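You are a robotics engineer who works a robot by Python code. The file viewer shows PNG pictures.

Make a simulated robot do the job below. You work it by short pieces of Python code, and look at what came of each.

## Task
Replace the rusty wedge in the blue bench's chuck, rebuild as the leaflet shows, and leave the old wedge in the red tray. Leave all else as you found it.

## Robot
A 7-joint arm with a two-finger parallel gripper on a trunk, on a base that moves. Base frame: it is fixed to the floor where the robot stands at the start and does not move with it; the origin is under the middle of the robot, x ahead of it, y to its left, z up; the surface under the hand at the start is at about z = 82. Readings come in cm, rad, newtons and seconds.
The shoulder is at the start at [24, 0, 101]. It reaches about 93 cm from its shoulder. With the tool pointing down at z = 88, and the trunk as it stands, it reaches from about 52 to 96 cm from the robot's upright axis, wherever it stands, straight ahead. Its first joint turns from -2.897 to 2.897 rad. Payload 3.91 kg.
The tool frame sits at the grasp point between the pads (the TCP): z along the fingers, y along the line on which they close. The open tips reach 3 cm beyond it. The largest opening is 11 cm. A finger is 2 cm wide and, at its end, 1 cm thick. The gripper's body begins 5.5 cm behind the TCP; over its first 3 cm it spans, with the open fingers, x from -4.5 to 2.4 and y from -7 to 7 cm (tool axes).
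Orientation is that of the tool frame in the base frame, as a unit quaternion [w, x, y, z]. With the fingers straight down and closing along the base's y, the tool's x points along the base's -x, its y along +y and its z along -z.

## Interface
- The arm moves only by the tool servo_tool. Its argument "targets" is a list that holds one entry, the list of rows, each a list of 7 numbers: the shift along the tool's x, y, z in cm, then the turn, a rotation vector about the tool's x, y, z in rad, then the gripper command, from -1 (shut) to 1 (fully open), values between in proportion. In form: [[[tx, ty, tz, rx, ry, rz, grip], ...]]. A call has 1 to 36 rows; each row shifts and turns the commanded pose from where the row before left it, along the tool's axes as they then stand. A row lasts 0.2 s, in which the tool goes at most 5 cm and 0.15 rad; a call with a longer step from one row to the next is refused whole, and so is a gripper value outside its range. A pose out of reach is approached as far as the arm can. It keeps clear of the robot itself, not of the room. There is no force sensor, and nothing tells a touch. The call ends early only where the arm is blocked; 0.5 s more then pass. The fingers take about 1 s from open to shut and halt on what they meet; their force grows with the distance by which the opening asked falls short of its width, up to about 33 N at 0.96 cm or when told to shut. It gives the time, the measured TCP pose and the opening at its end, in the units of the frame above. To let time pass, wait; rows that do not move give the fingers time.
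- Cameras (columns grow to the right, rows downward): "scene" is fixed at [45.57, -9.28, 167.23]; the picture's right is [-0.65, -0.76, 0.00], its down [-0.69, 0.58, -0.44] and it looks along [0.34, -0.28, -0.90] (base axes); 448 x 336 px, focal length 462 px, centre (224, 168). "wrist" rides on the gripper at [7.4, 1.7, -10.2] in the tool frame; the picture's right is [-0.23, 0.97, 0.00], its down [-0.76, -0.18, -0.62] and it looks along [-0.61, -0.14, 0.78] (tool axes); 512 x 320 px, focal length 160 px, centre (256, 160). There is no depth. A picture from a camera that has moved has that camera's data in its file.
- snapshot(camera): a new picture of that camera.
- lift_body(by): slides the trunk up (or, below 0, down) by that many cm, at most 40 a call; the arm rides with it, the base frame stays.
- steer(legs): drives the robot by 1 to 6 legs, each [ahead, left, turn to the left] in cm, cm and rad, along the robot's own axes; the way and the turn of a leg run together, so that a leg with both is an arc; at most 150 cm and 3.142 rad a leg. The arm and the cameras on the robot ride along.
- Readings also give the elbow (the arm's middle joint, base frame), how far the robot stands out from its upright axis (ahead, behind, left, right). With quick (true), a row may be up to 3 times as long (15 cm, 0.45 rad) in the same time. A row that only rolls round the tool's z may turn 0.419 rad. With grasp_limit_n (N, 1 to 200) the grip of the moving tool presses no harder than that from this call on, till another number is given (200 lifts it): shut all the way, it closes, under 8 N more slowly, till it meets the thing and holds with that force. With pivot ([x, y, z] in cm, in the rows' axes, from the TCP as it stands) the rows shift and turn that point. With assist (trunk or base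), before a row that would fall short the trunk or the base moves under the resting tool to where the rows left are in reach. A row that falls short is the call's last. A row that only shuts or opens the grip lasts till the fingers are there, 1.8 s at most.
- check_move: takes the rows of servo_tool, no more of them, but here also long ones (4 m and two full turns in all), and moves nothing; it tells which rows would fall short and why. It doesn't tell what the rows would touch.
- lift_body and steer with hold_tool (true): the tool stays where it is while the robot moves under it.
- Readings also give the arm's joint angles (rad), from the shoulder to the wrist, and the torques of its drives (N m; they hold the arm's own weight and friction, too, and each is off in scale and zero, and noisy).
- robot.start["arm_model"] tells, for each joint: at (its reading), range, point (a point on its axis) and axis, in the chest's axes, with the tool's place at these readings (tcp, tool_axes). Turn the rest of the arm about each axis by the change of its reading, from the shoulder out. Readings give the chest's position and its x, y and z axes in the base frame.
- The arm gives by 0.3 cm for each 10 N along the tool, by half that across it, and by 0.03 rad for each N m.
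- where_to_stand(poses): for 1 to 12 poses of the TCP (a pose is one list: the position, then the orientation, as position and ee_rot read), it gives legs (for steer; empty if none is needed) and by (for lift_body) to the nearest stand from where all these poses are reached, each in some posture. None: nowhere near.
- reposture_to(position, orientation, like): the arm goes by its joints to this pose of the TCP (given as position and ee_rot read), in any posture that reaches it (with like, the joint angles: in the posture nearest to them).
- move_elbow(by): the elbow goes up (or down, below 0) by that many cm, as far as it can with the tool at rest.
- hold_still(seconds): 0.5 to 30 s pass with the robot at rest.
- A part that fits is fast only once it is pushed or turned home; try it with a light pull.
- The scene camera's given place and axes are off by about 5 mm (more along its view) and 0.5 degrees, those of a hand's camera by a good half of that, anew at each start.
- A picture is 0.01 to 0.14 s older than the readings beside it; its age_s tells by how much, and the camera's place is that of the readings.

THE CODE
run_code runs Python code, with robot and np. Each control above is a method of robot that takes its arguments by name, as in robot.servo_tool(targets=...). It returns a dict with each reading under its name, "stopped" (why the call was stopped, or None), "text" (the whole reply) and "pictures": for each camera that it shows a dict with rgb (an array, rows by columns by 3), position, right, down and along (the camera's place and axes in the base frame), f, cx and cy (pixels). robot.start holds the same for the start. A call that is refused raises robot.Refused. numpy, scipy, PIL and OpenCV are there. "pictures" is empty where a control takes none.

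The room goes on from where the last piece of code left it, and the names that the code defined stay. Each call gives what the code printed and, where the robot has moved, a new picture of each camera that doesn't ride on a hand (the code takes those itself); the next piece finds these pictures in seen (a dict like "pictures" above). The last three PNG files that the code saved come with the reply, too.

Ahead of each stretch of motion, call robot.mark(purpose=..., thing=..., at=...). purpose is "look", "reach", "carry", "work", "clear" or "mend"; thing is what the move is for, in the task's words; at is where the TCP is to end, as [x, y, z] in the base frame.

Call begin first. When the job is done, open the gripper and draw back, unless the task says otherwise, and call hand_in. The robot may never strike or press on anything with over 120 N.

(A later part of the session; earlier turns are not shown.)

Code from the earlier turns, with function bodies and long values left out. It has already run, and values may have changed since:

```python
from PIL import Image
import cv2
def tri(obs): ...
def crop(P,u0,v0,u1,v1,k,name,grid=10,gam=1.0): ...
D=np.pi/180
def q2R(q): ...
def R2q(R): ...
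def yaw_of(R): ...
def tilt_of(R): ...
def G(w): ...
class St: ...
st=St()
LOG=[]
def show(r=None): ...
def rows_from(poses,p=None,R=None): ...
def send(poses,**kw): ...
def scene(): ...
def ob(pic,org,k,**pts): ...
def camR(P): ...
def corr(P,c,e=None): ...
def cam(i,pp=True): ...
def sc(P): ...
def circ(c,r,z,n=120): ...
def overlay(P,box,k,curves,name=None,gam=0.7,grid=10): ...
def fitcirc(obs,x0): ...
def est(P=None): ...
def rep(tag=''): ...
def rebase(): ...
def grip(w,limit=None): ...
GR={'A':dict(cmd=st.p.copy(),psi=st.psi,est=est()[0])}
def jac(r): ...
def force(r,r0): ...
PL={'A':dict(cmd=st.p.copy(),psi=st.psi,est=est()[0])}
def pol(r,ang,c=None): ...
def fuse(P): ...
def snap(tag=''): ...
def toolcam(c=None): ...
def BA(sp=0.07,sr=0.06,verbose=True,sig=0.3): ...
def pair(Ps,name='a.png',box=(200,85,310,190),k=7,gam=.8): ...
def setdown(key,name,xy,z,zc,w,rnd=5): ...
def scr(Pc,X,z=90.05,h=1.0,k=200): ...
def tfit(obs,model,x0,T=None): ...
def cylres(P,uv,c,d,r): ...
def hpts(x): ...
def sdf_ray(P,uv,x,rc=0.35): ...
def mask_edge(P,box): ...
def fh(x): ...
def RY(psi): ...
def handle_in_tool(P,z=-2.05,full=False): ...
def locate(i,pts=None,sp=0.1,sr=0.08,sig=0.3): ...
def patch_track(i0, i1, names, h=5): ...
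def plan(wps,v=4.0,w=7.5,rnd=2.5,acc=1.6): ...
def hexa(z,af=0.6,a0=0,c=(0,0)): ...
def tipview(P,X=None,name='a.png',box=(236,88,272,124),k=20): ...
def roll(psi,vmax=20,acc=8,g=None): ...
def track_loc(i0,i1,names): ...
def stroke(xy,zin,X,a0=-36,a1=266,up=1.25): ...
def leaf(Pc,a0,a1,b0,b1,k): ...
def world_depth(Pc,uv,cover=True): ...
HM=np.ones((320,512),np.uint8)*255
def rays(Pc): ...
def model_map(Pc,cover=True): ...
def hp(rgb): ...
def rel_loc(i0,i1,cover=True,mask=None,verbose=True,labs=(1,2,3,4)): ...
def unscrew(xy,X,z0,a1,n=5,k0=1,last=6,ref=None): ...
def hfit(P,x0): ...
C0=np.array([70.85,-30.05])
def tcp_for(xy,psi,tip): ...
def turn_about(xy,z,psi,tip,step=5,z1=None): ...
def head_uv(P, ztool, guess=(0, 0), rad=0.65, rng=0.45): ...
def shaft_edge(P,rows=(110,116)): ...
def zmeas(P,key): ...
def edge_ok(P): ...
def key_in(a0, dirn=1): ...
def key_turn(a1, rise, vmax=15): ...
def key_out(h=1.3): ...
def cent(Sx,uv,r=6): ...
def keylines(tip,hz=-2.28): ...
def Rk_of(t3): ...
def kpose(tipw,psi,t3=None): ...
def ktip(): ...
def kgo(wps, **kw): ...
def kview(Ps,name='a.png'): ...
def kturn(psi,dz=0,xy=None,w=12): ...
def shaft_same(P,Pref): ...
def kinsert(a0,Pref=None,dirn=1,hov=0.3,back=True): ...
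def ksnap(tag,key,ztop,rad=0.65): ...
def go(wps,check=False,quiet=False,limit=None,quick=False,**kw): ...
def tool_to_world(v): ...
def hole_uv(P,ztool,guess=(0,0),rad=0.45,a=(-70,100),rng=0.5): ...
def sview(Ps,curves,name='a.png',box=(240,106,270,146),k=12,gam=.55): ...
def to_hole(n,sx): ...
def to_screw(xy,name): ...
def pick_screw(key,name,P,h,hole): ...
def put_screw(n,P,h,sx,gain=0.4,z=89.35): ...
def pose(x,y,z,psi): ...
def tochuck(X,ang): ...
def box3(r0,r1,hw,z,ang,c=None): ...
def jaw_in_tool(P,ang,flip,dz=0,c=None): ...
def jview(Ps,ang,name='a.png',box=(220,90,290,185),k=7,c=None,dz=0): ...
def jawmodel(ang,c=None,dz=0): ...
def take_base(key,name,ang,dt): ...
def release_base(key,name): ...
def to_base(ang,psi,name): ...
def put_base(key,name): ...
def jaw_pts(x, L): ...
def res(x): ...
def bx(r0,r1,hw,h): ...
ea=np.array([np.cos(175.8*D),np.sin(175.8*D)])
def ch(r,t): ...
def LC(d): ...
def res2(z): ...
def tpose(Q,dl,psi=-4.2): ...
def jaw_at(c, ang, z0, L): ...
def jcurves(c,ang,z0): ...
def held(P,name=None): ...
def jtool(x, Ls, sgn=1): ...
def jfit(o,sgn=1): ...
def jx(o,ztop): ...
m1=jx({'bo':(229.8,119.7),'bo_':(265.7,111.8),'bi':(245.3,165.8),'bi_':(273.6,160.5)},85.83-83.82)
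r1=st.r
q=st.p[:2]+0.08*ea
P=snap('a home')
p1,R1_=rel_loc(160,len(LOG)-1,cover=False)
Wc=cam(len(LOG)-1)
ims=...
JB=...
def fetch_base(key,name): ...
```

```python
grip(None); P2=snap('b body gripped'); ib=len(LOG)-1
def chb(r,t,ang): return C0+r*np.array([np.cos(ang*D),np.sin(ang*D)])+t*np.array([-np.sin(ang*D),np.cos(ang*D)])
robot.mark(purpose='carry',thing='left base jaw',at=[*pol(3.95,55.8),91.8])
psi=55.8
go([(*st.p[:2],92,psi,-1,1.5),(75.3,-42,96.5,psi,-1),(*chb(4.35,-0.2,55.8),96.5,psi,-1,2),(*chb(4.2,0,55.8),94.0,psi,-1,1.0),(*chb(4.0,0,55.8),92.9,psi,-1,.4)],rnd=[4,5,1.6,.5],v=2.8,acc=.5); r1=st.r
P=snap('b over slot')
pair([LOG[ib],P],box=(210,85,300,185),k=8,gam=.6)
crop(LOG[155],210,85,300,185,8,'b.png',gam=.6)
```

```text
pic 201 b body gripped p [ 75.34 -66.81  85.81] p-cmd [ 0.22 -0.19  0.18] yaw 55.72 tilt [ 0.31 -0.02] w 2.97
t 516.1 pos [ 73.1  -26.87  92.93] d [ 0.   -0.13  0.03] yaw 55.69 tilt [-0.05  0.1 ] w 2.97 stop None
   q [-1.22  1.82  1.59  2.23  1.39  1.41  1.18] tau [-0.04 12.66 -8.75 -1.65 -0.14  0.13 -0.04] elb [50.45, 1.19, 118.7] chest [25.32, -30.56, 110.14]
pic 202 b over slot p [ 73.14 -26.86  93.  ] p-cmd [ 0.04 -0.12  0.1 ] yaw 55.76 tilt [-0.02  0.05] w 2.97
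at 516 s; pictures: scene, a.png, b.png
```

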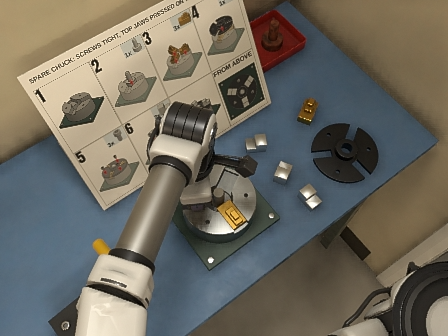

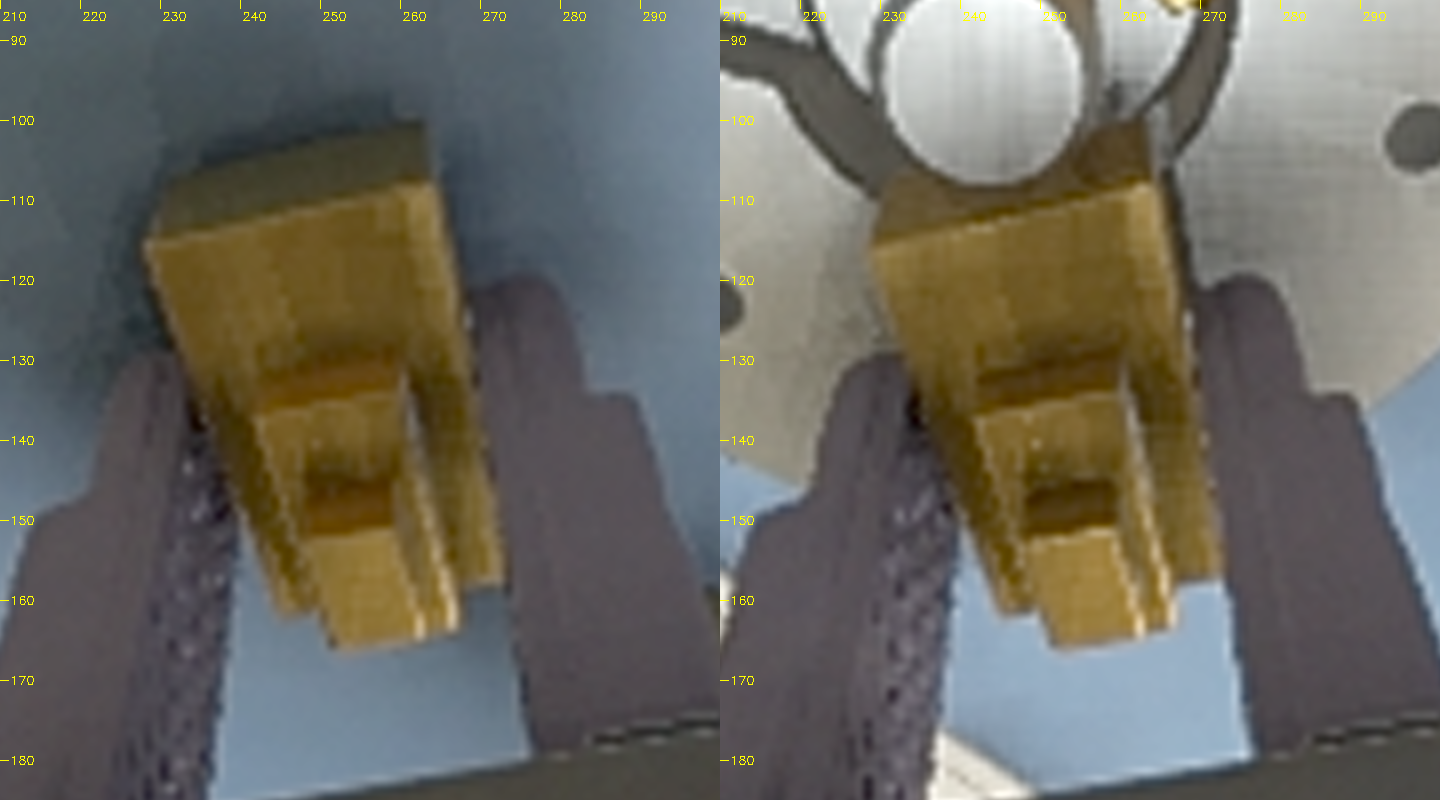

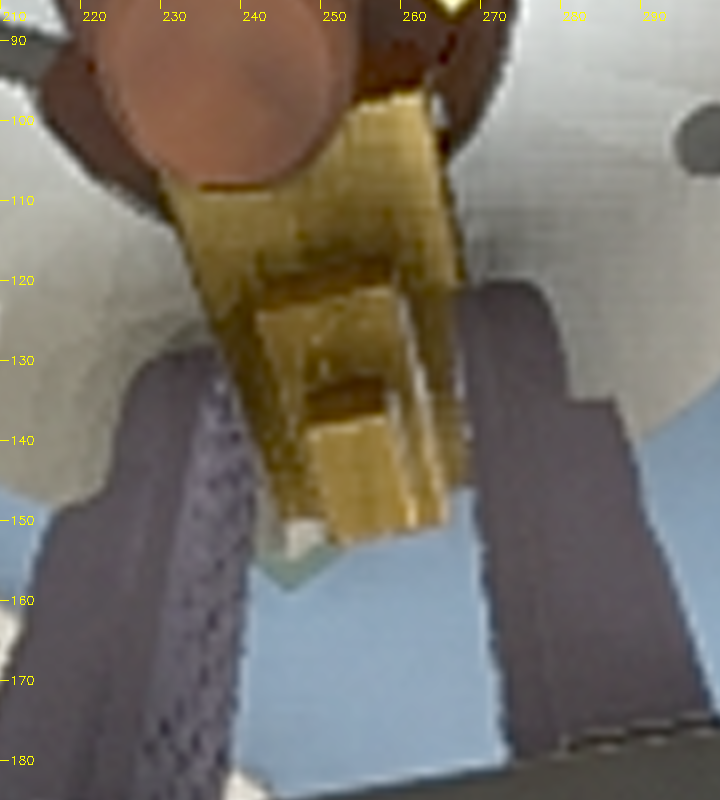

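```python
# tenon corners: now / at first
m1=jx({'ti':(247.8,152.2),'ti_':(258.7,150.3),'to':(251.3,166.2),'to_':(262.8,164.5),'ri':(241.7,137),'ri_':(260,133.5)},85.81-85.55)
m0=jx({'ti':(248,138),'ti_':(258.2,136.2),'to':(251.3,153.2),'to_':(261.7,151.3),'ri':(242,123.7),'ri_':(259.5,120.3)},91.94-90.28)
p0,R0_=rel_loc(155,155,cover=False); p1,R1_=rel_loc(155,202,cover=False)
X0=p0+R0_.apply(m0); X1=p1+R1_.apply(m1); print(tochuck(X0,55.8),tochuck(X1,55.8))
mb=jx({'bi':(227.8,115.2),'bi_':(264.3,107.5),'bo':(244.7,162),'bo_':(273,157.3)},85.81-83.82); print(tochuck(p1+R1_.apply(mb),55.8))
```

```text
ti [-0.   -0.48  0.26]
   ti_ [-0.02  0.43  0.26]
   to [-1.53 -0.57  0.26]
   to_ [-1.57  0.45  0.26]
   ri [ 1.47 -0.57  0.26]
   ri_ [1.45 0.85 0.26]
mid [-0.03  0.02  0.26]
   ti [ 0.48 -0.38  1.66]
   ti_ [0.46 0.51 1.66]
   to [-1.15 -0.5   1.66]
   to_ [-1.16  0.48  1.66]
   ri [ 1.89 -0.51  1.66]
   ri_ [1.85 0.93 1.66]
mid [0.39 0.09 1.66]
155 at left base jaw n [  0 115   6] med 0.01 tcp [73.296, -26.402, 91.936] yaw 55.73 tilt [ 0.06 -0.32] tip [ 73.31 -26.47  80.74]
202 b over slot n [ 0 90  5] med 0.06 tcp [73.171, -26.735, 92.912] yaw 55.69 tilt [-0.    0.16] tip [ 73.17 -26.7   81.71]
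[3.99 0.11] [ 4.08 -0.04]
   bi [ 2.71 -1.48  1.99]
   bi_ [2.66 1.49 1.99]
   bo [-2.28 -1.46  1.99]
   bo_ [-2.34  1.37  1.99]
mid [ 0.18 -0.02  1.99]
[ 3.87 -0.07]
at 516 s; pictures: none, as the robot has not moved
```

```python
def seat_base(key,name,ang,dr,dt,ref,m,r1):
    q=st.p[:2]+(chb(dr,dt,ang)-C0); psi=st.psi
    go([(*q,92.6,psi,-1,.3),(*q,91.82,psi,-1,.25)],rnd=.1,acc=.3,quiet=True); P=snap(key+' in slot'); F=force(st.r,r1); print(F)
    p1,R1_=rel_loc(ref,len(LOG)-1,cover=False); print(tochuck(p1+R1_.apply(m),ang))
    return P,F,p1
P,F,p1=seat_base('b','left base jaw',55.8,-0.07,0.1,155,mb,r1)
if F[2]<3 and p1[2]<92.0:
    robot.mark(purpose='clear',thing='left base jaw',at=[*st.p[:2],96])
    grip(4.0); P2=snap('b home'); rel_loc(155,len(LOG)-1,cover=False)
    cv=jcurves(pol(4.03,55.8),55.8,86.71)
    Image.fromarray(np.hstack([overlay(cam(155),(210,85,300,185),8,cv,gam=.6),overlay(cam(len(LOG)-1),(210,85,300,185),8,cv,gam=.6)])).save('a.png')
else: pair([LOG[202],P],box=(210,85,300,185),k=8,gam=.6)
```

```text
pic 203 b in slot p [ 73.03 -26.64  91.96] p-cmd [0.05 0.1  0.14] yaw 55.81 tilt [-0.06  0.12] w 2.97
[-0.54  0.29  1.  ]
203 b in slot n [  0 106   6] med 0.05 tcp [72.969, -26.701, 91.895] yaw 55.78 tilt [-0.01  0.19] tip [ 72.97 -26.66  80.69]
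[3.78 0.11]
pic 204 b home p [ 73.04 -26.64  91.96] p-cmd [0.07 0.1  0.14] yaw 55.80 tilt [-0.06  0.13] w 3.97
204 b home n [ 0 96  5] med 0.05 tcp [72.989, -26.704, 91.873] yaw 55.75 tilt [-0.02  0.22] tip [ 72.99 -26.66  80.67]
at 518 s; pictures: scene, a.png
```

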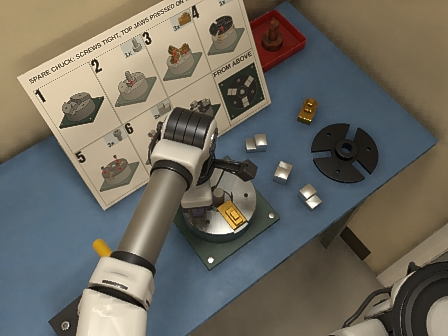

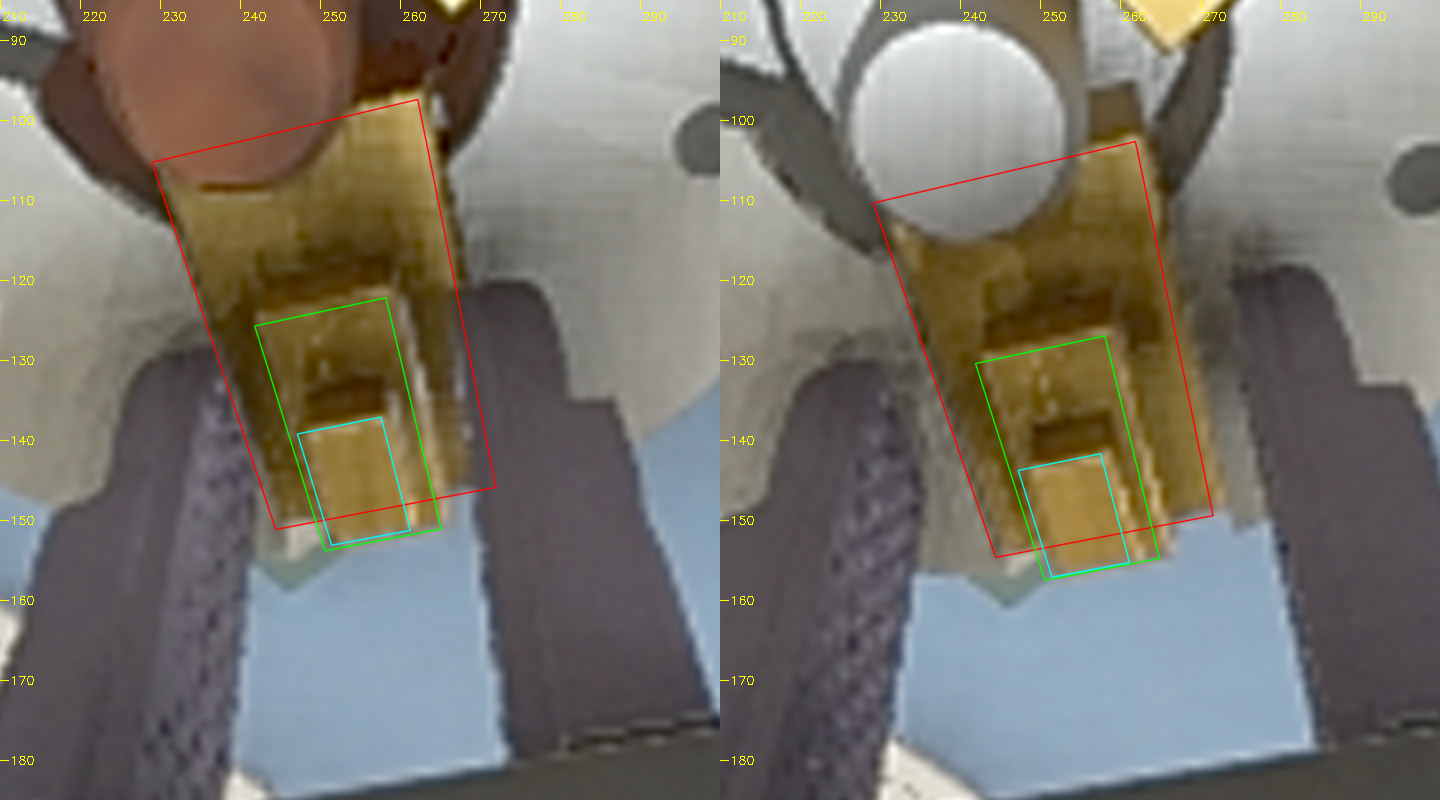

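```python
P1=fetch_base('c','right base jaw')
Image.fromarray(np.hstack([overlay(cam(len(LOG)-1),(210,85,300,185),8,jcurves(JB['c'][0],-64.2,82),gam=.6),crop(LOG[147],210,85,300,185,8,None,gam=.6)])).save('a.png')
```

```text
pic 205 at c p [ 75.63 -59.2   86.29] p-cmd [0.13 0.01 0.19] yaw 116.11 tilt [0.09 0.06] w 4.15
corr [-0.13 -0.01 -0.47]
pic 206 at c p [ 75.55 -59.23  85.74] p-cmd [ 0.18 -0.    0.12] yaw 116.07 tilt [0.08 0.04] w 3.46
[ 0.62 -0.79 -2.11]
at 524 s; pictures: scene, a.png
```

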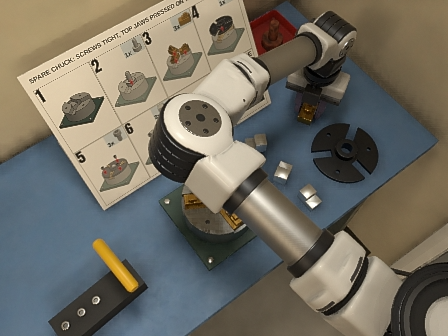

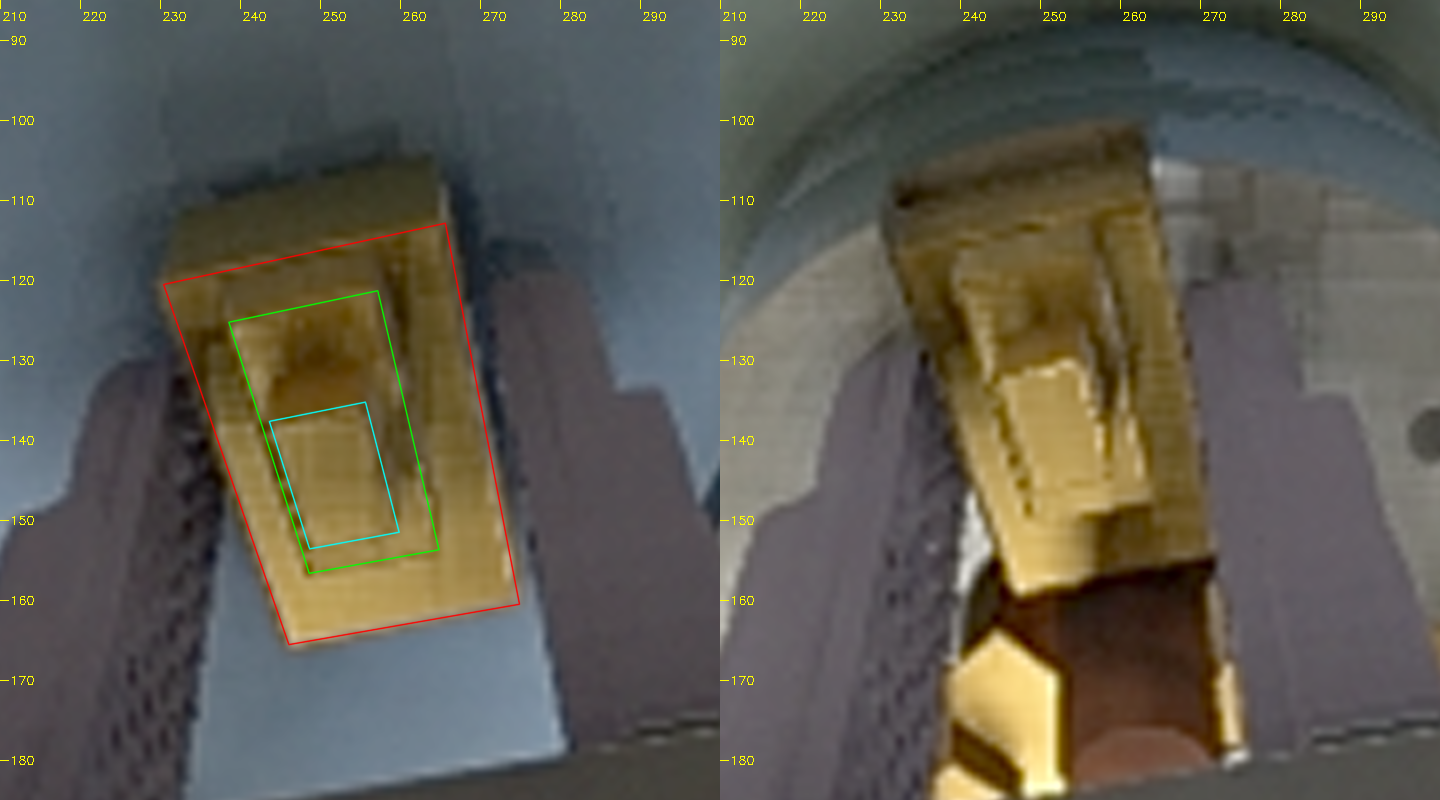

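```python
grip(None); P2=snap('c body gripped'); ic=len(LOG)-1
robot.mark(purpose='carry',thing='right base jaw',at=[*pol(4.05,-64.2),91.8])
psi=115.8
go([(*st.p[:2],93,psi,-1,1.5),(*chb(9,0,-64.2),94.5,psi,-1),(*chb(4.3,0,-64.2),94.1,psi,-1,1.0),(*chb(4.1,0,-64.2),92.9,psi,-1,.4)],rnd=[4,2,.6],v=2.6,acc=.5); r1=st.r
P=snap('c over slot'); io=len(LOG)-1
pair([LOG[ic],P],box=(210,85,300,185),k=8,gam=.6)
```

```text
pic 207 c body gripped p [ 75.55 -59.23  85.75] p-cmd [ 0.18 -0.    0.13] yaw 116.08 tilt [0.07 0.04] w 2.97
t 529.8 pos [ 72.45 -33.91  92.87] d [-0.18 -0.17 -0.03] yaw 116.15 tilt [0.16 0.04] w 2.97 stop None
   q [-1.04  1.84  1.6   2.25  1.38  1.38 -0.07] tau [-0.21 11.37 -8.26 -1.58 -0.03 -0.05  0.03] elb [55.82, -2.42, 119.74] chest [25.27, -30.44, 110.1]
pic 208 c over slot p [ 72.57 -33.85  92.9 ] p-cmd [-0.07 -0.11 -0.  ] yaw 116.08 tilt [0.01 0.01] w 2.97
at 530 s; pictures: scene, a.png
```

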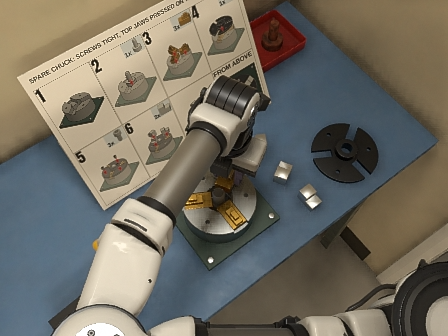

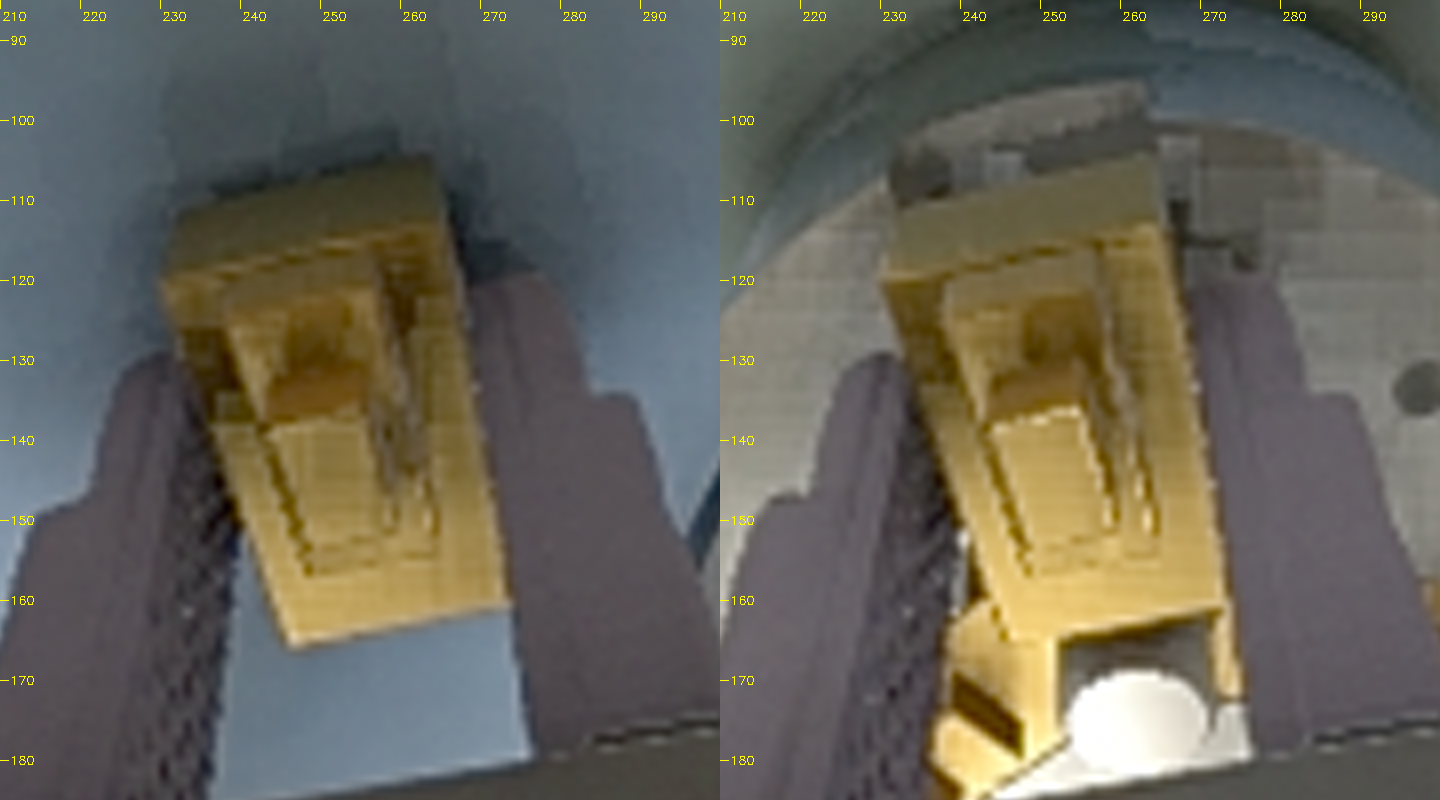

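```python
m1=jx({'bo':(229.8,120.2),'bo_':(265.7,112.3),'bi':(246,166),'bi_':(273.8,160.8)},85.75-83.82)
m0=jx({'bo':(231,117),'bo_':(263.8,109.7),'bi':(246.5,159.6),'bi_':(272,155)},92.01-88.55)
p0,R0_=rel_loc(147,147,cover=False); p1,R1_=rel_loc(147,io,cover=False)
X0=p0+R0_.apply(m0); X1=p1+R1_.apply(m1); print(tochuck(X0,-64.2),tochuck(X1,-64.2))
p1,R1_=rel_loc(149,io,cover=False); print(tochuck(p1+R1_.apply(m1),-64.2),tochuck(LOG[148]['p'],-64.2))
```

```text
bo [ 2.29 -1.45  1.93]
   bo_ [2.28 1.53 1.93]
   bi [-2.77 -1.46  1.93]
   bi_ [-2.74  1.38  1.93]
mid [-0.24  0.    1.93]
   bo [ 1.93 -1.65  3.46]
   bo_ [1.92 1.37 3.46]
   bi [-3.14 -1.57  3.46]
   bi_ [-3.16  1.26  3.46]
mid [-0.61 -0.15  3.46]
147 at c open n [  0 131  14] med 0.01 tcp [72.64, -33.948, 92.013] yaw 115.63 tilt [0.   0.16] tip [ 72.64 -33.92  80.81]
208 c over slot n [  0 119  12] med 0.04 tcp [72.603, -33.824, 92.984] yaw 116.02 tilt [0.07 0.07] tip [ 72.62 -33.81  81.78]
[3.67 0.07] [ 3.92 -0.06]
208 c over slot n [  0 131  13] med 0.05 tcp [72.603, -33.766, 92.87] yaw 116.01 tilt [-0.02  0.02] tip [ 72.6  -33.76  81.67]
[ 3.87 -0.04] [4.21 0.1 ]
at 530 s; pictures: none, as the robot has not moved
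```

```python
P,F,p1=seat_base('c','right base jaw',-64.2,-0.1,0.1,147,m1,r1)
if F[2]<3 and p1[2]<92.02:
    robot.mark(purpose='clear',thing='right base jaw',at=[*st.p[:2],96])
    grip(4.0); P2=snap('c home'); rel_loc(147,len(LOG)-1,cover=False)
    cv=jcurves(pol(4.0,-64.2),-64.2,86.71)
    Image.fromarray(np.hstack([overlay(cam(147),(210,85,300,185),8,cv,gam=.6),overlay(cam(len(LOG)-1),(210,85,300,185),8,cv,gam=.6)])).save('a.png')
else: pair([LOG[io],P],box=(210,85,300,185),k=8,gam=.6)
for i in range(136,147): print(i,LOG[i]['tag'],np.round(LOG[i]['p'],2),LOG[i]['cmd'],LOG[i]['psi'],'w',LOG[i]['w'])
print(PL.keys(),PL.get('cover'),GR.get('cover'))
```

```text
pic 209 c in slot p [ 72.71 -33.69  91.8 ] p-cmd [ 0.03 -0.08 -0.02] yaw 116.15 tilt [-0.15  0.01] w 2.97
[-2.66 -1.69 -1.72]
209 c in slot n [  0 123  13] med 0.04 tcp [72.651, -33.688, 91.905] yaw 116.09 tilt [-0.08  0.08] tip [ 72.64 -33.67  80.71]
[3.82 0.04]
pic 210 c home p [ 72.9  -33.62  91.9 ] p-cmd [ 0.22 -0.01  0.08] yaw 116.11 tilt [-0.21  0.08] w 3.97
210 c home n [  0 131  14] med 0.03 tcp [72.823, -33.67, 91.904] yaw 116.13 tilt [-0.17  0.13] tip [ 72.79 -33.65  80.7 ]
136 above cover, new stand [ 70.84 -30.52  98.52] [ 70.85 -30.05  98.5 ] 115.8 w 5.58
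137 at boss [ 70.7  -30.    92.73] [ 70.83 -30.05  92.68] 115.8 w 5.03
138 cover gripped [ 70.75 -29.87  92.75] [ 70.9  -30.03  92.68] 115.8 w 4.28
139 cover up 1.5 [ 70.89 -29.92  94.01] [ 70.9  -30.03  94.3 ] 115.8 w 4.28
140 cover up 3.7 [ 71.   -29.94  96.5 ] [ 70.9  -30.03  96.7 ] 115.8 w 4.28
141 cover over table [ 63.68 -58.06  87.8 ] [ 63.5 -58.   87.7] 115.8 w 4.28
142 cover down? [ 63.59 -57.94  86.44] [ 63.5 -58.   86.3] 115.8 w 4.28
143 cover down? [ 63.58 -57.94  86.03] [ 63.5 -58.   85.8] 115.8 w 4.28
144 cover down [ 63.57 -57.93  86.03] [ 63.5 -58.   85.5] 115.8 w 4.28
145 cover released [ 63.52 -57.98  85.78] [ 63.5 -58.   85.5] 115.8 w 5.38
146 above c [ 72.87 -34.1   96.53] [ 72.81 -34.1   96.5 ] 115.8 w 4.57
dict_keys(['A', 'C', 'B', 'key', 'h3', 'h2', 'h1', 'cover', 'c', 'b', 'a']) {'cmd': array([ 63.5, -58. ,  85.5]), 'psi': np.float64(115.8), 'est': array([ 63.57, -57.93,  86.03]), 'pic': 144, 'rel': 145} {'cmd': array([ 70.9 , -30.03,  92.68]), 'psi': np.float64(115.8), 'est': array([ 70.75, -29.87,  92.75]), 'pic': 138, 'up': [139, 140]}
at 532 s; pictures: scene, a.png
```

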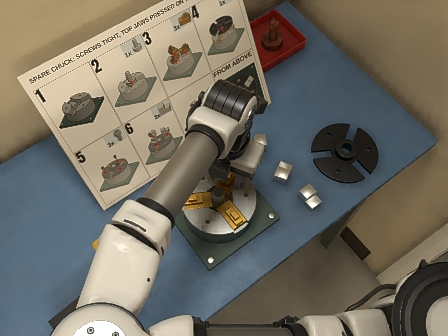

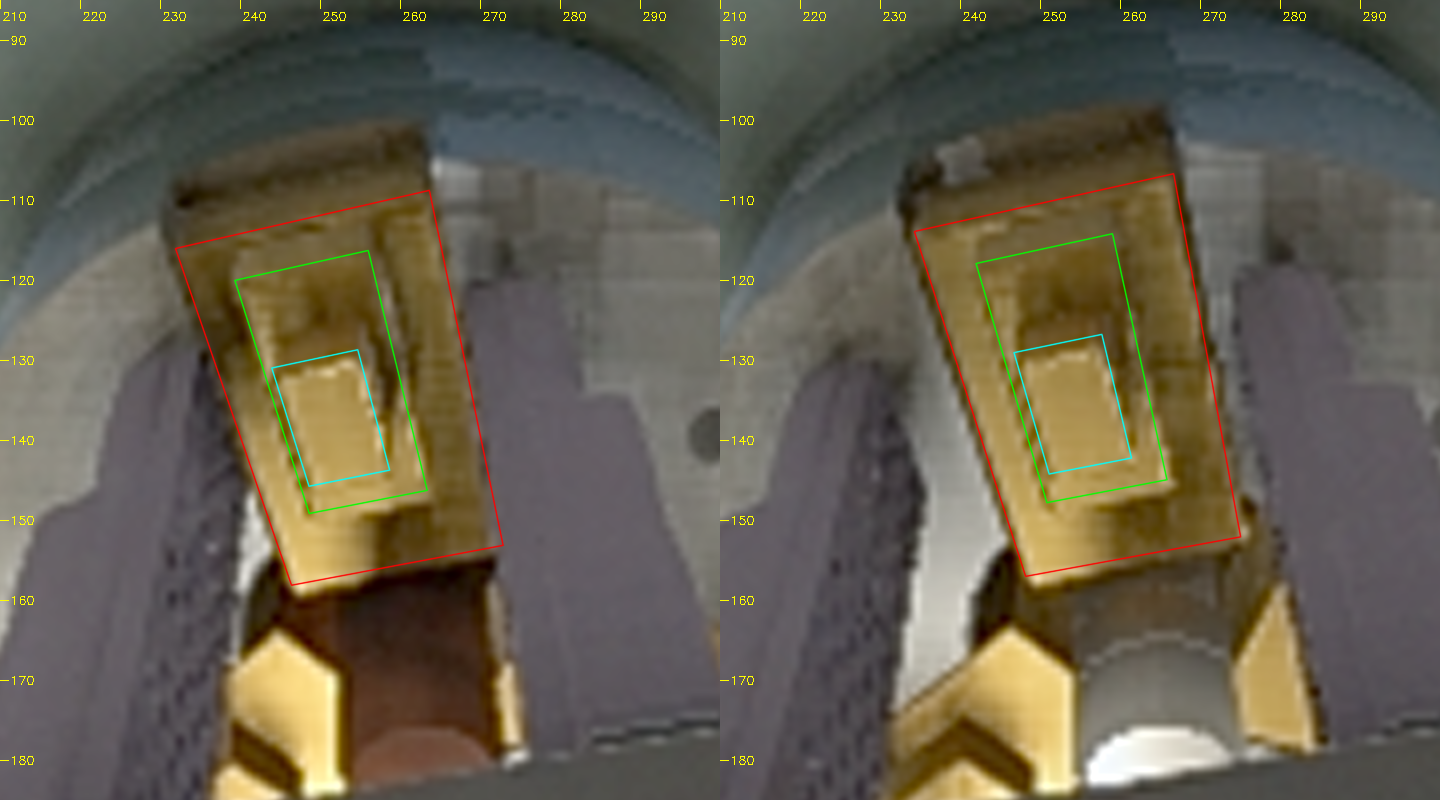

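```python
c=np.array([63.55,-57.95]); psi=115.8
robot.mark(purpose='reach',thing='cover',at=[*c,86.0])
go([(*st.p[:2],96,psi,G(4.4),2),(*c,94,psi,G(5.6)),(*c,88.5,psi,G(5.6),1.8),(*c,86.0,psi,G(5.3),.6)],rnd=[1.5,4,.5],acc=1.2,quiet=True); r0=st.r
P=snap('at cover')
pair([LOG[144],LOG[145],P],box=(190,70,320,190),k=4.5,gam=.5)
```

```text
pic 211 at cover p [ 63.75 -58.07  86.21] p-cmd [ 0.2  -0.12  0.21] yaw 115.88 tilt [ 0.11 -0.02] w 5.33
at 537 s; pictures: scene, a.png
```

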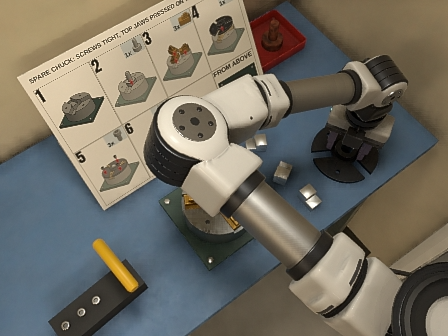

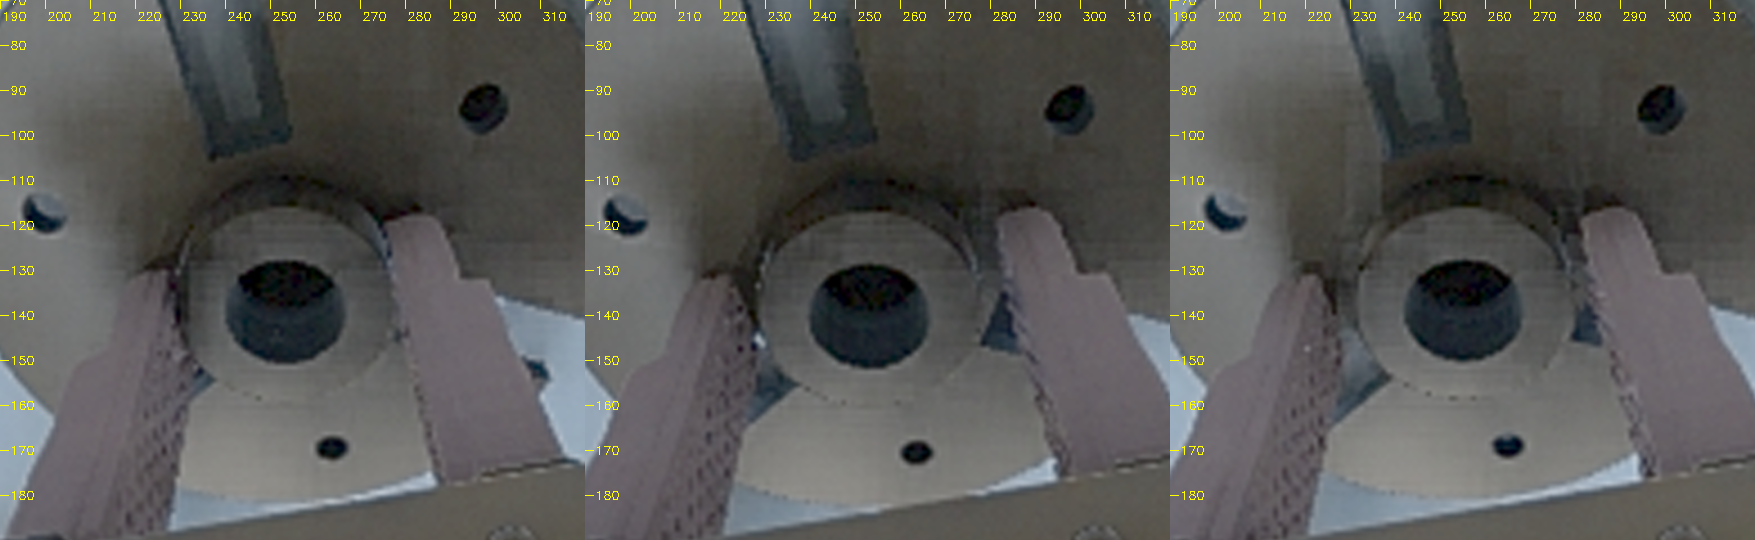

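```python
go([(*(st.p+[-0.17,0.08,-0.3]),psi,G(4.9))],v=.3,acc=.4,quiet=True); grip(None); P1=snap('cover regripped'); print(force(st.r,r0)); icv=len(LOG)-1
robot.mark(purpose='carry',thing='cover',at=[*C0,92.7])
go([(*st.p[:2],88.2,psi,-1)],v=.6,acc=.3,quiet=True); P2=snap('cover up'); print(force(st.r,r0))
pair([LOG[140],P1,P2],box=(190,70,320,190),k=4.5,gam=.5)
```

```text
pic 212 cover regripped p [ 63.54 -58.03  85.95] p-cmd [ 0.16 -0.16  0.25] yaw 115.86 tilt [0.24 0.08] w 4.26
[ 0.32  0.06 -0.66]
pic 213 cover up p [ 63.55 -57.99  88.39] p-cmd [ 0.17 -0.12  0.19] yaw 115.87 tilt [-0.04  0.02] w 4.26
[ -0.05  -0.31 -10.86]
at 540 s; pictures: scene, a.png
```

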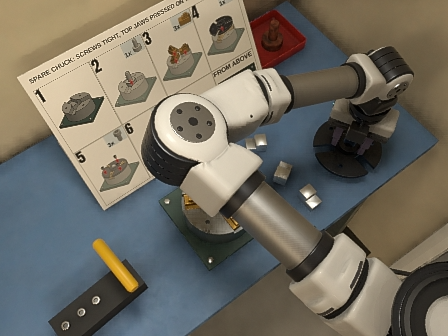

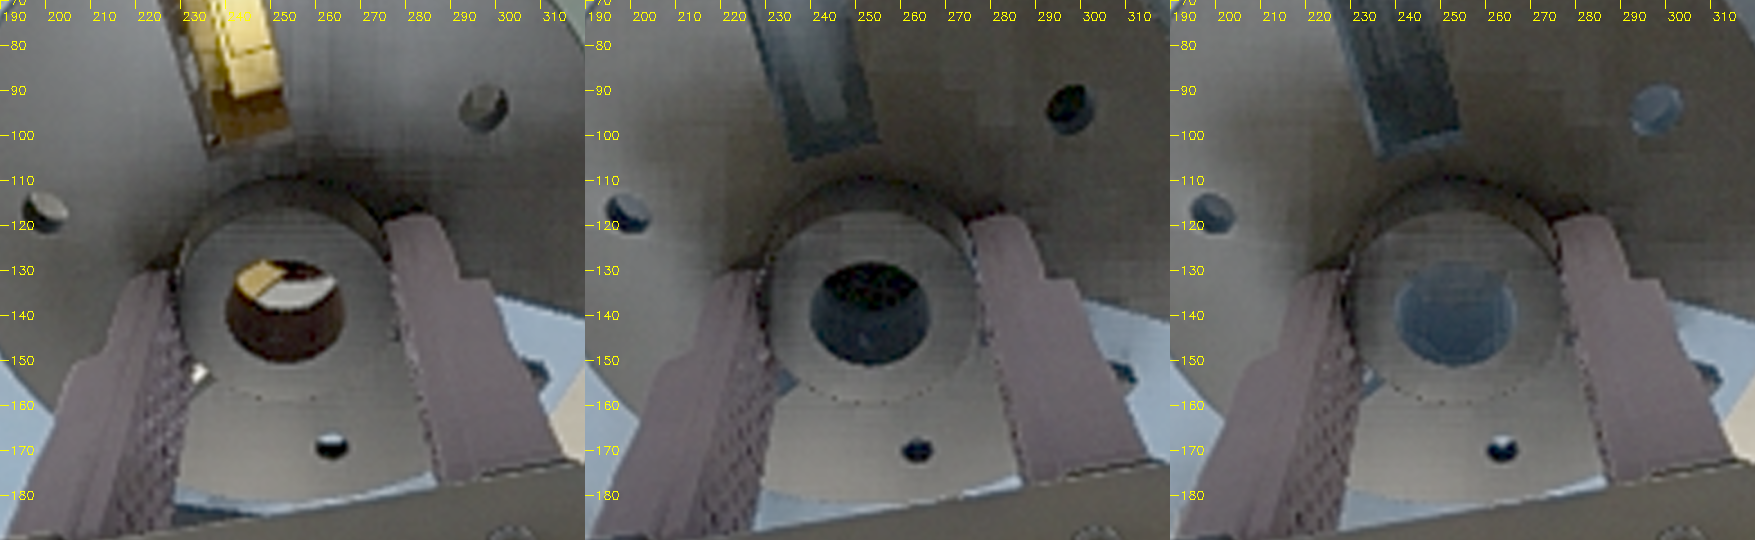

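```python
go([(*st.p[:2],97.2,psi,-1,1.6),(70.9,-30.0,97.4,psi,-1),(70.9,-30.0,96.3,psi,-1,.6)],rnd=[5,.8],v=2.6,acc=.5); r1=st.r
P=snap('cover over chuck'); io=len(LOG)-1
Image.fromarray(np.hstack([crop(Q,150,5,360,190,4,None,gam=.5) for Q in (LOG[140],P)])).save('a.png')
Image.fromarray(np.vstack([cv2.resize(Q['rgb'][:200],None,fx=2.5,fy=2.5,interpolation=cv2.INTER_CUBIC) for Q in (LOG[140],P)])).save('b.png')
```

```text
t 544.7 pos [ 70.89 -30.16  96.32] d [-0.01 -0.16  0.02] yaw 115.83 tilt [0.16 0.04] w 4.26 stop None
   q [-1.18  1.76  1.44  2.29  1.35  1.54  0.  ] tau [  0.69  12.73 -10.67  -2.26   0.03  -0.1   -0.01] elb [51.9, 0.67, 117.06] chest [25.22, -30.58, 109.94]
pic 214 cover over chuck p [ 70.93 -30.12  96.3 ] p-cmd [ 0.03 -0.12  0.  ] yaw 115.83 tilt [0.12 0.01] w 4.26
at 545 s; pictures: scene, a.png, b.png
```

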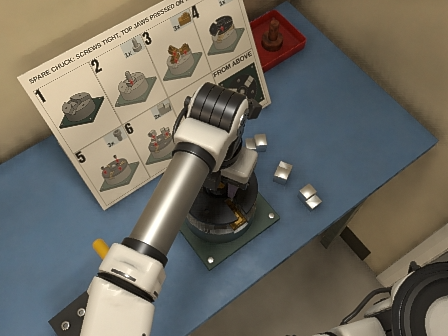

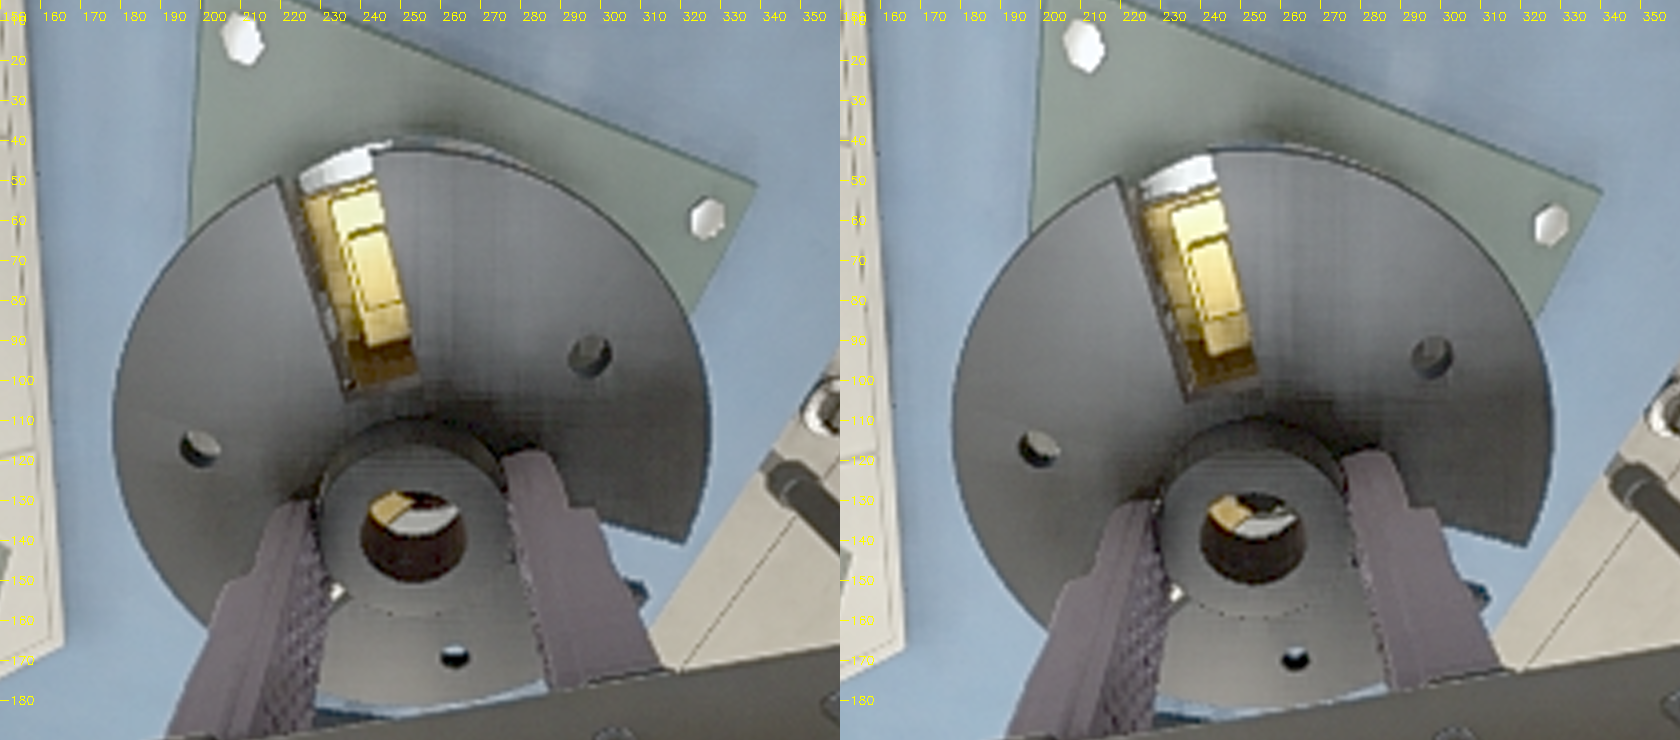

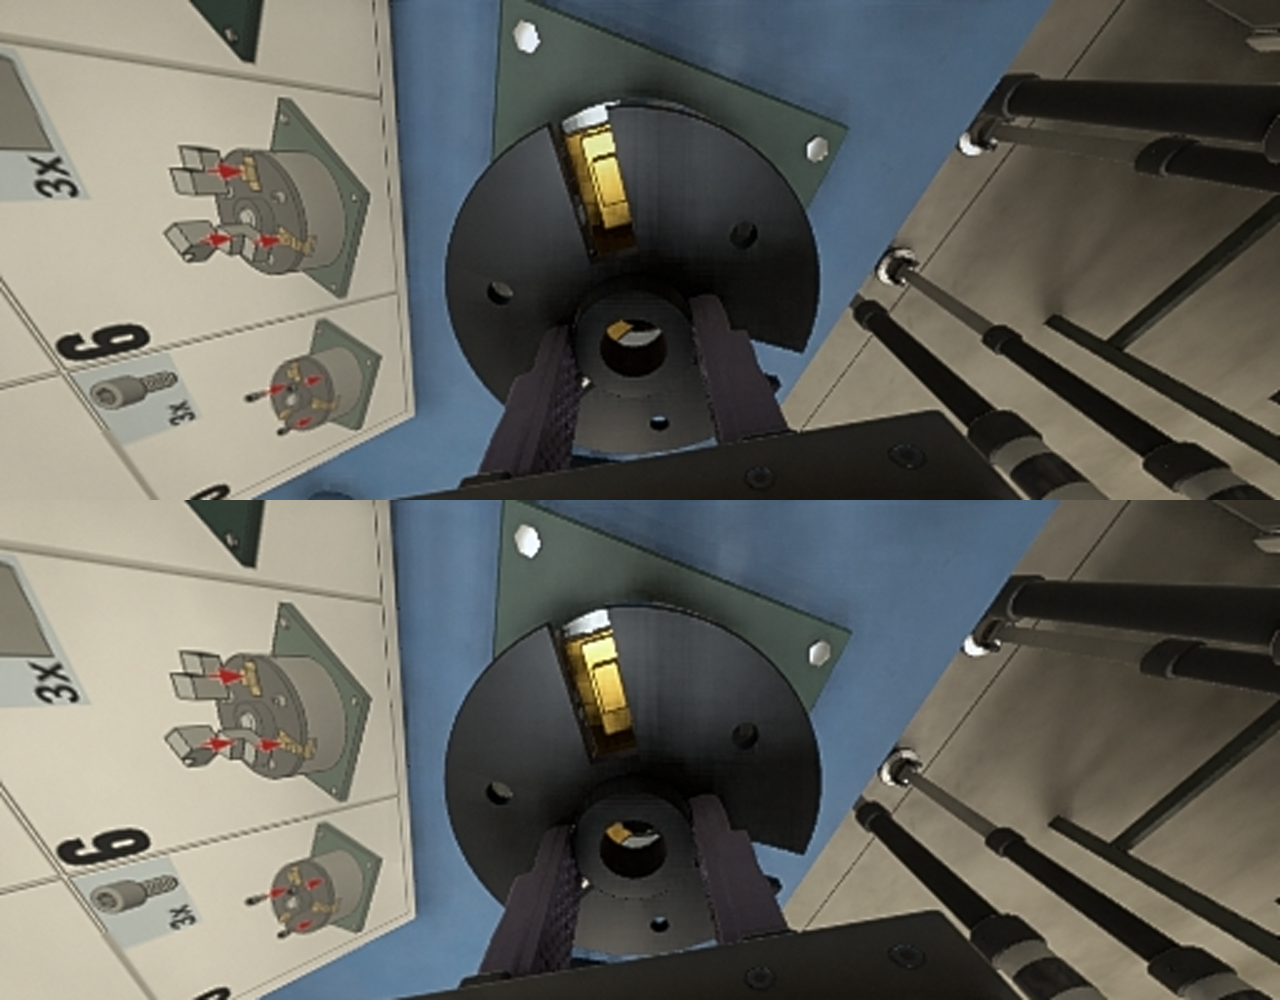

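```python
HMc=HM.copy(); cv2.circle(HMc,(253,112),82,0,-1)
for i in (138,139,140,io): rel_loc(138,i,cover=True,mask=HMc,labs=(1,2,4))
rel_loc(140,io,cover=True,mask=HMc,labs=(1,2,4))
```

```text
138 cover gripped n [  0 135  12] med 0.01 tcp [70.754, -29.871, 92.747] yaw 115.96 tilt [-0.13 -0.09] tip [ 70.73 -29.89  81.55]
139 cover up 1.5 n [  0 114  11] med 0.04 tcp [70.896, -29.904, 94.088] yaw 115.93 tilt [-0.22 -0.1 ] tip [ 70.85 -29.92  82.89]
140 cover up 3.7 n [ 0 99 10] med 0.05 tcp [70.982, -29.912, 96.606] yaw 115.94 tilt [-0.21 -0.05] tip [ 70.94 -29.92  85.41]
214 cover over chuck n [ 0 94 10] med 0.05 tcp [71.004, -30.058, 96.384] yaw 115.94 tilt [0.11 0.05] tip [ 71.02 -30.05  85.18]
214 cover over chuck n [  0 109  10] med 0.04 tcp [71.005, -30.06, 96.387] yaw 115.95 tilt [0.09 0.05] tip [ 71.02 -30.05  85.19]
at 545 s; pictures: none, as the robot has not moved
```

```python
q=st.p[:2]+[-0.17,0.13]
go([(*q,95.8,psi,-1,.3),(*q,94.7,psi,-1,.35)],rnd=.1,acc=.3,quiet=True); P=snap('cover on stem'); F=force(st.r,r1); print(F)
p1,_=rel_loc(138,len(LOG)-1,cover=True,mask=HMc,labs=(1,2,4))
if F[2]<4:
    q=q+np.clip(np.array([70.79,-29.89])-p1[:2],-.15,.15)*.8
    go([(*q,93.25,psi,-1,.35)],acc=.3,quiet=True); P=snap('cover on ribs'); F=force(st.r,r1); print(F)
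    p1,_=rel_loc(138,len(LOG)-1,cover=True,mask=HMc,labs=(1,2,4))
Image.fromarray(np.hstack([crop(Q,150,5,360,190,4,None,gam=.5) for Q in (LOG[138],P)])).save('a.png')
```

```text
pic 215 cover on stem p [ 70.74 -29.93  94.57] p-cmd [ 0.01 -0.06 -0.13] yaw 115.88 tilt [-0.21 -0.24] w 4.26
[0.97 0.21 0.3 ]
215 cover on stem n [  0 111  10] med 0.05 tcp [70.718, -29.917, 94.702] yaw 115.95 tilt [0.04 0.06] tip [ 70.73 -29.91  83.5 ]
pic 216 cover on ribs p [ 70.87 -29.89  93.46] p-cmd [ 0.08 -0.04  0.21] yaw 115.94 tilt [-0.17 -0.07] w 4.26
[-0.24  0.72  2.2 ]
216 cover on ribs n [  0 122  11] med 0.04 tcp [70.803, -29.882, 93.433] yaw 116.04 tilt [-0.2  -0.21] tip [ 70.76 -29.92  82.23]
at 548 s; pictures: scene, a.png
```

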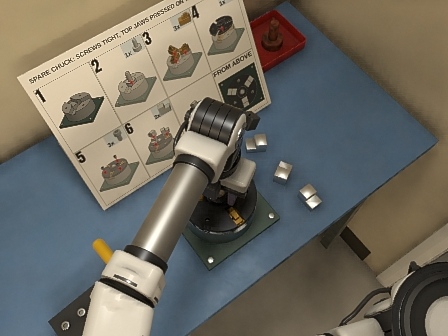

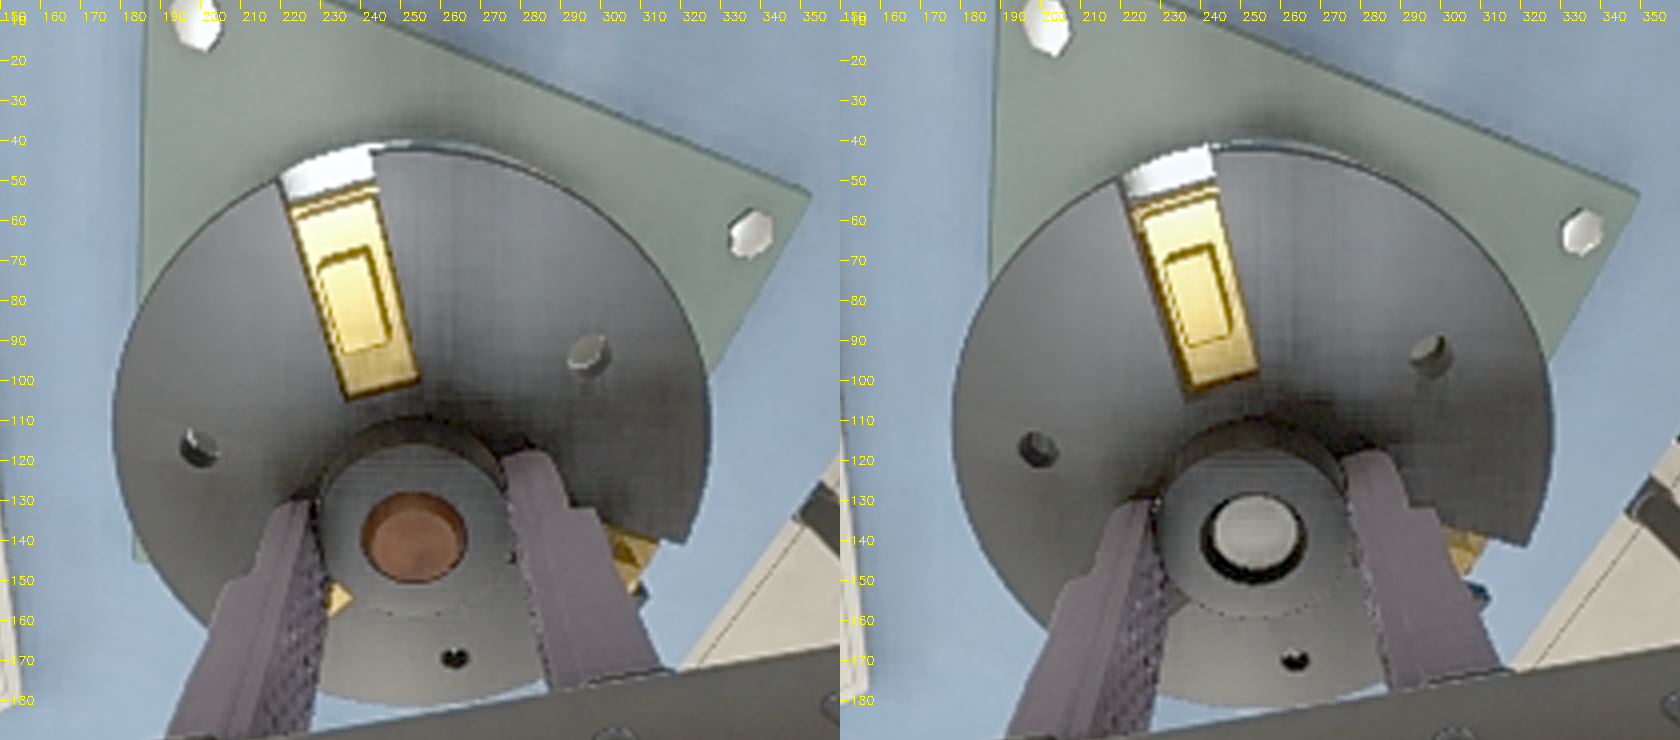

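```python
go([(*q,92.9,psi,-1,.2)],acc=.3,quiet=True); P=snap('cover lower'); F=force(st.r,r1); print(F)
p1,_=rel_loc(138,len(LOG)-1,cover=True,mask=HMc,labs=(1,2,4)); show()
Image.fromarray(np.hstack([crop(Q,150,5,360,190,4,None,gam=.5) for Q in (LOG[138],P)])).save('a.png')
S=scene(); crop(S,175,160,270,250,10,'b.png',gam=.5)
```

```text
pic 217 cover lower p [ 70.88 -29.86  92.97] p-cmd [ 0.09 -0.01  0.07] yaw 115.84 tilt [-0.22 -0.16] w 4.26
[-0.05  0.57  0.46]
217 cover lower n [  0 135  12] med 0.04 tcp [70.828, -29.847, 92.999] yaw 115.98 tilt [-0.21 -0.22] tip [ 70.79 -29.89  81.8 ]
t 548.9 pos [ 70.84 -29.94  92.89] d [ 0.05 -0.09 -0.01] yaw 115.99 tilt [-0.18 -0.29] w 4.26 stop None
   q [-1.18  1.72  1.53  2.3   1.43  1.5  -0.  ] tau [  0.11  12.3  -10.95  -1.36   0.07  -0.24   0.03] elb [52.17, 0.93, 115.51] chest [25.22, -30.58, 109.94]
at 549 s; pictures: scene, a.png, b.png
```

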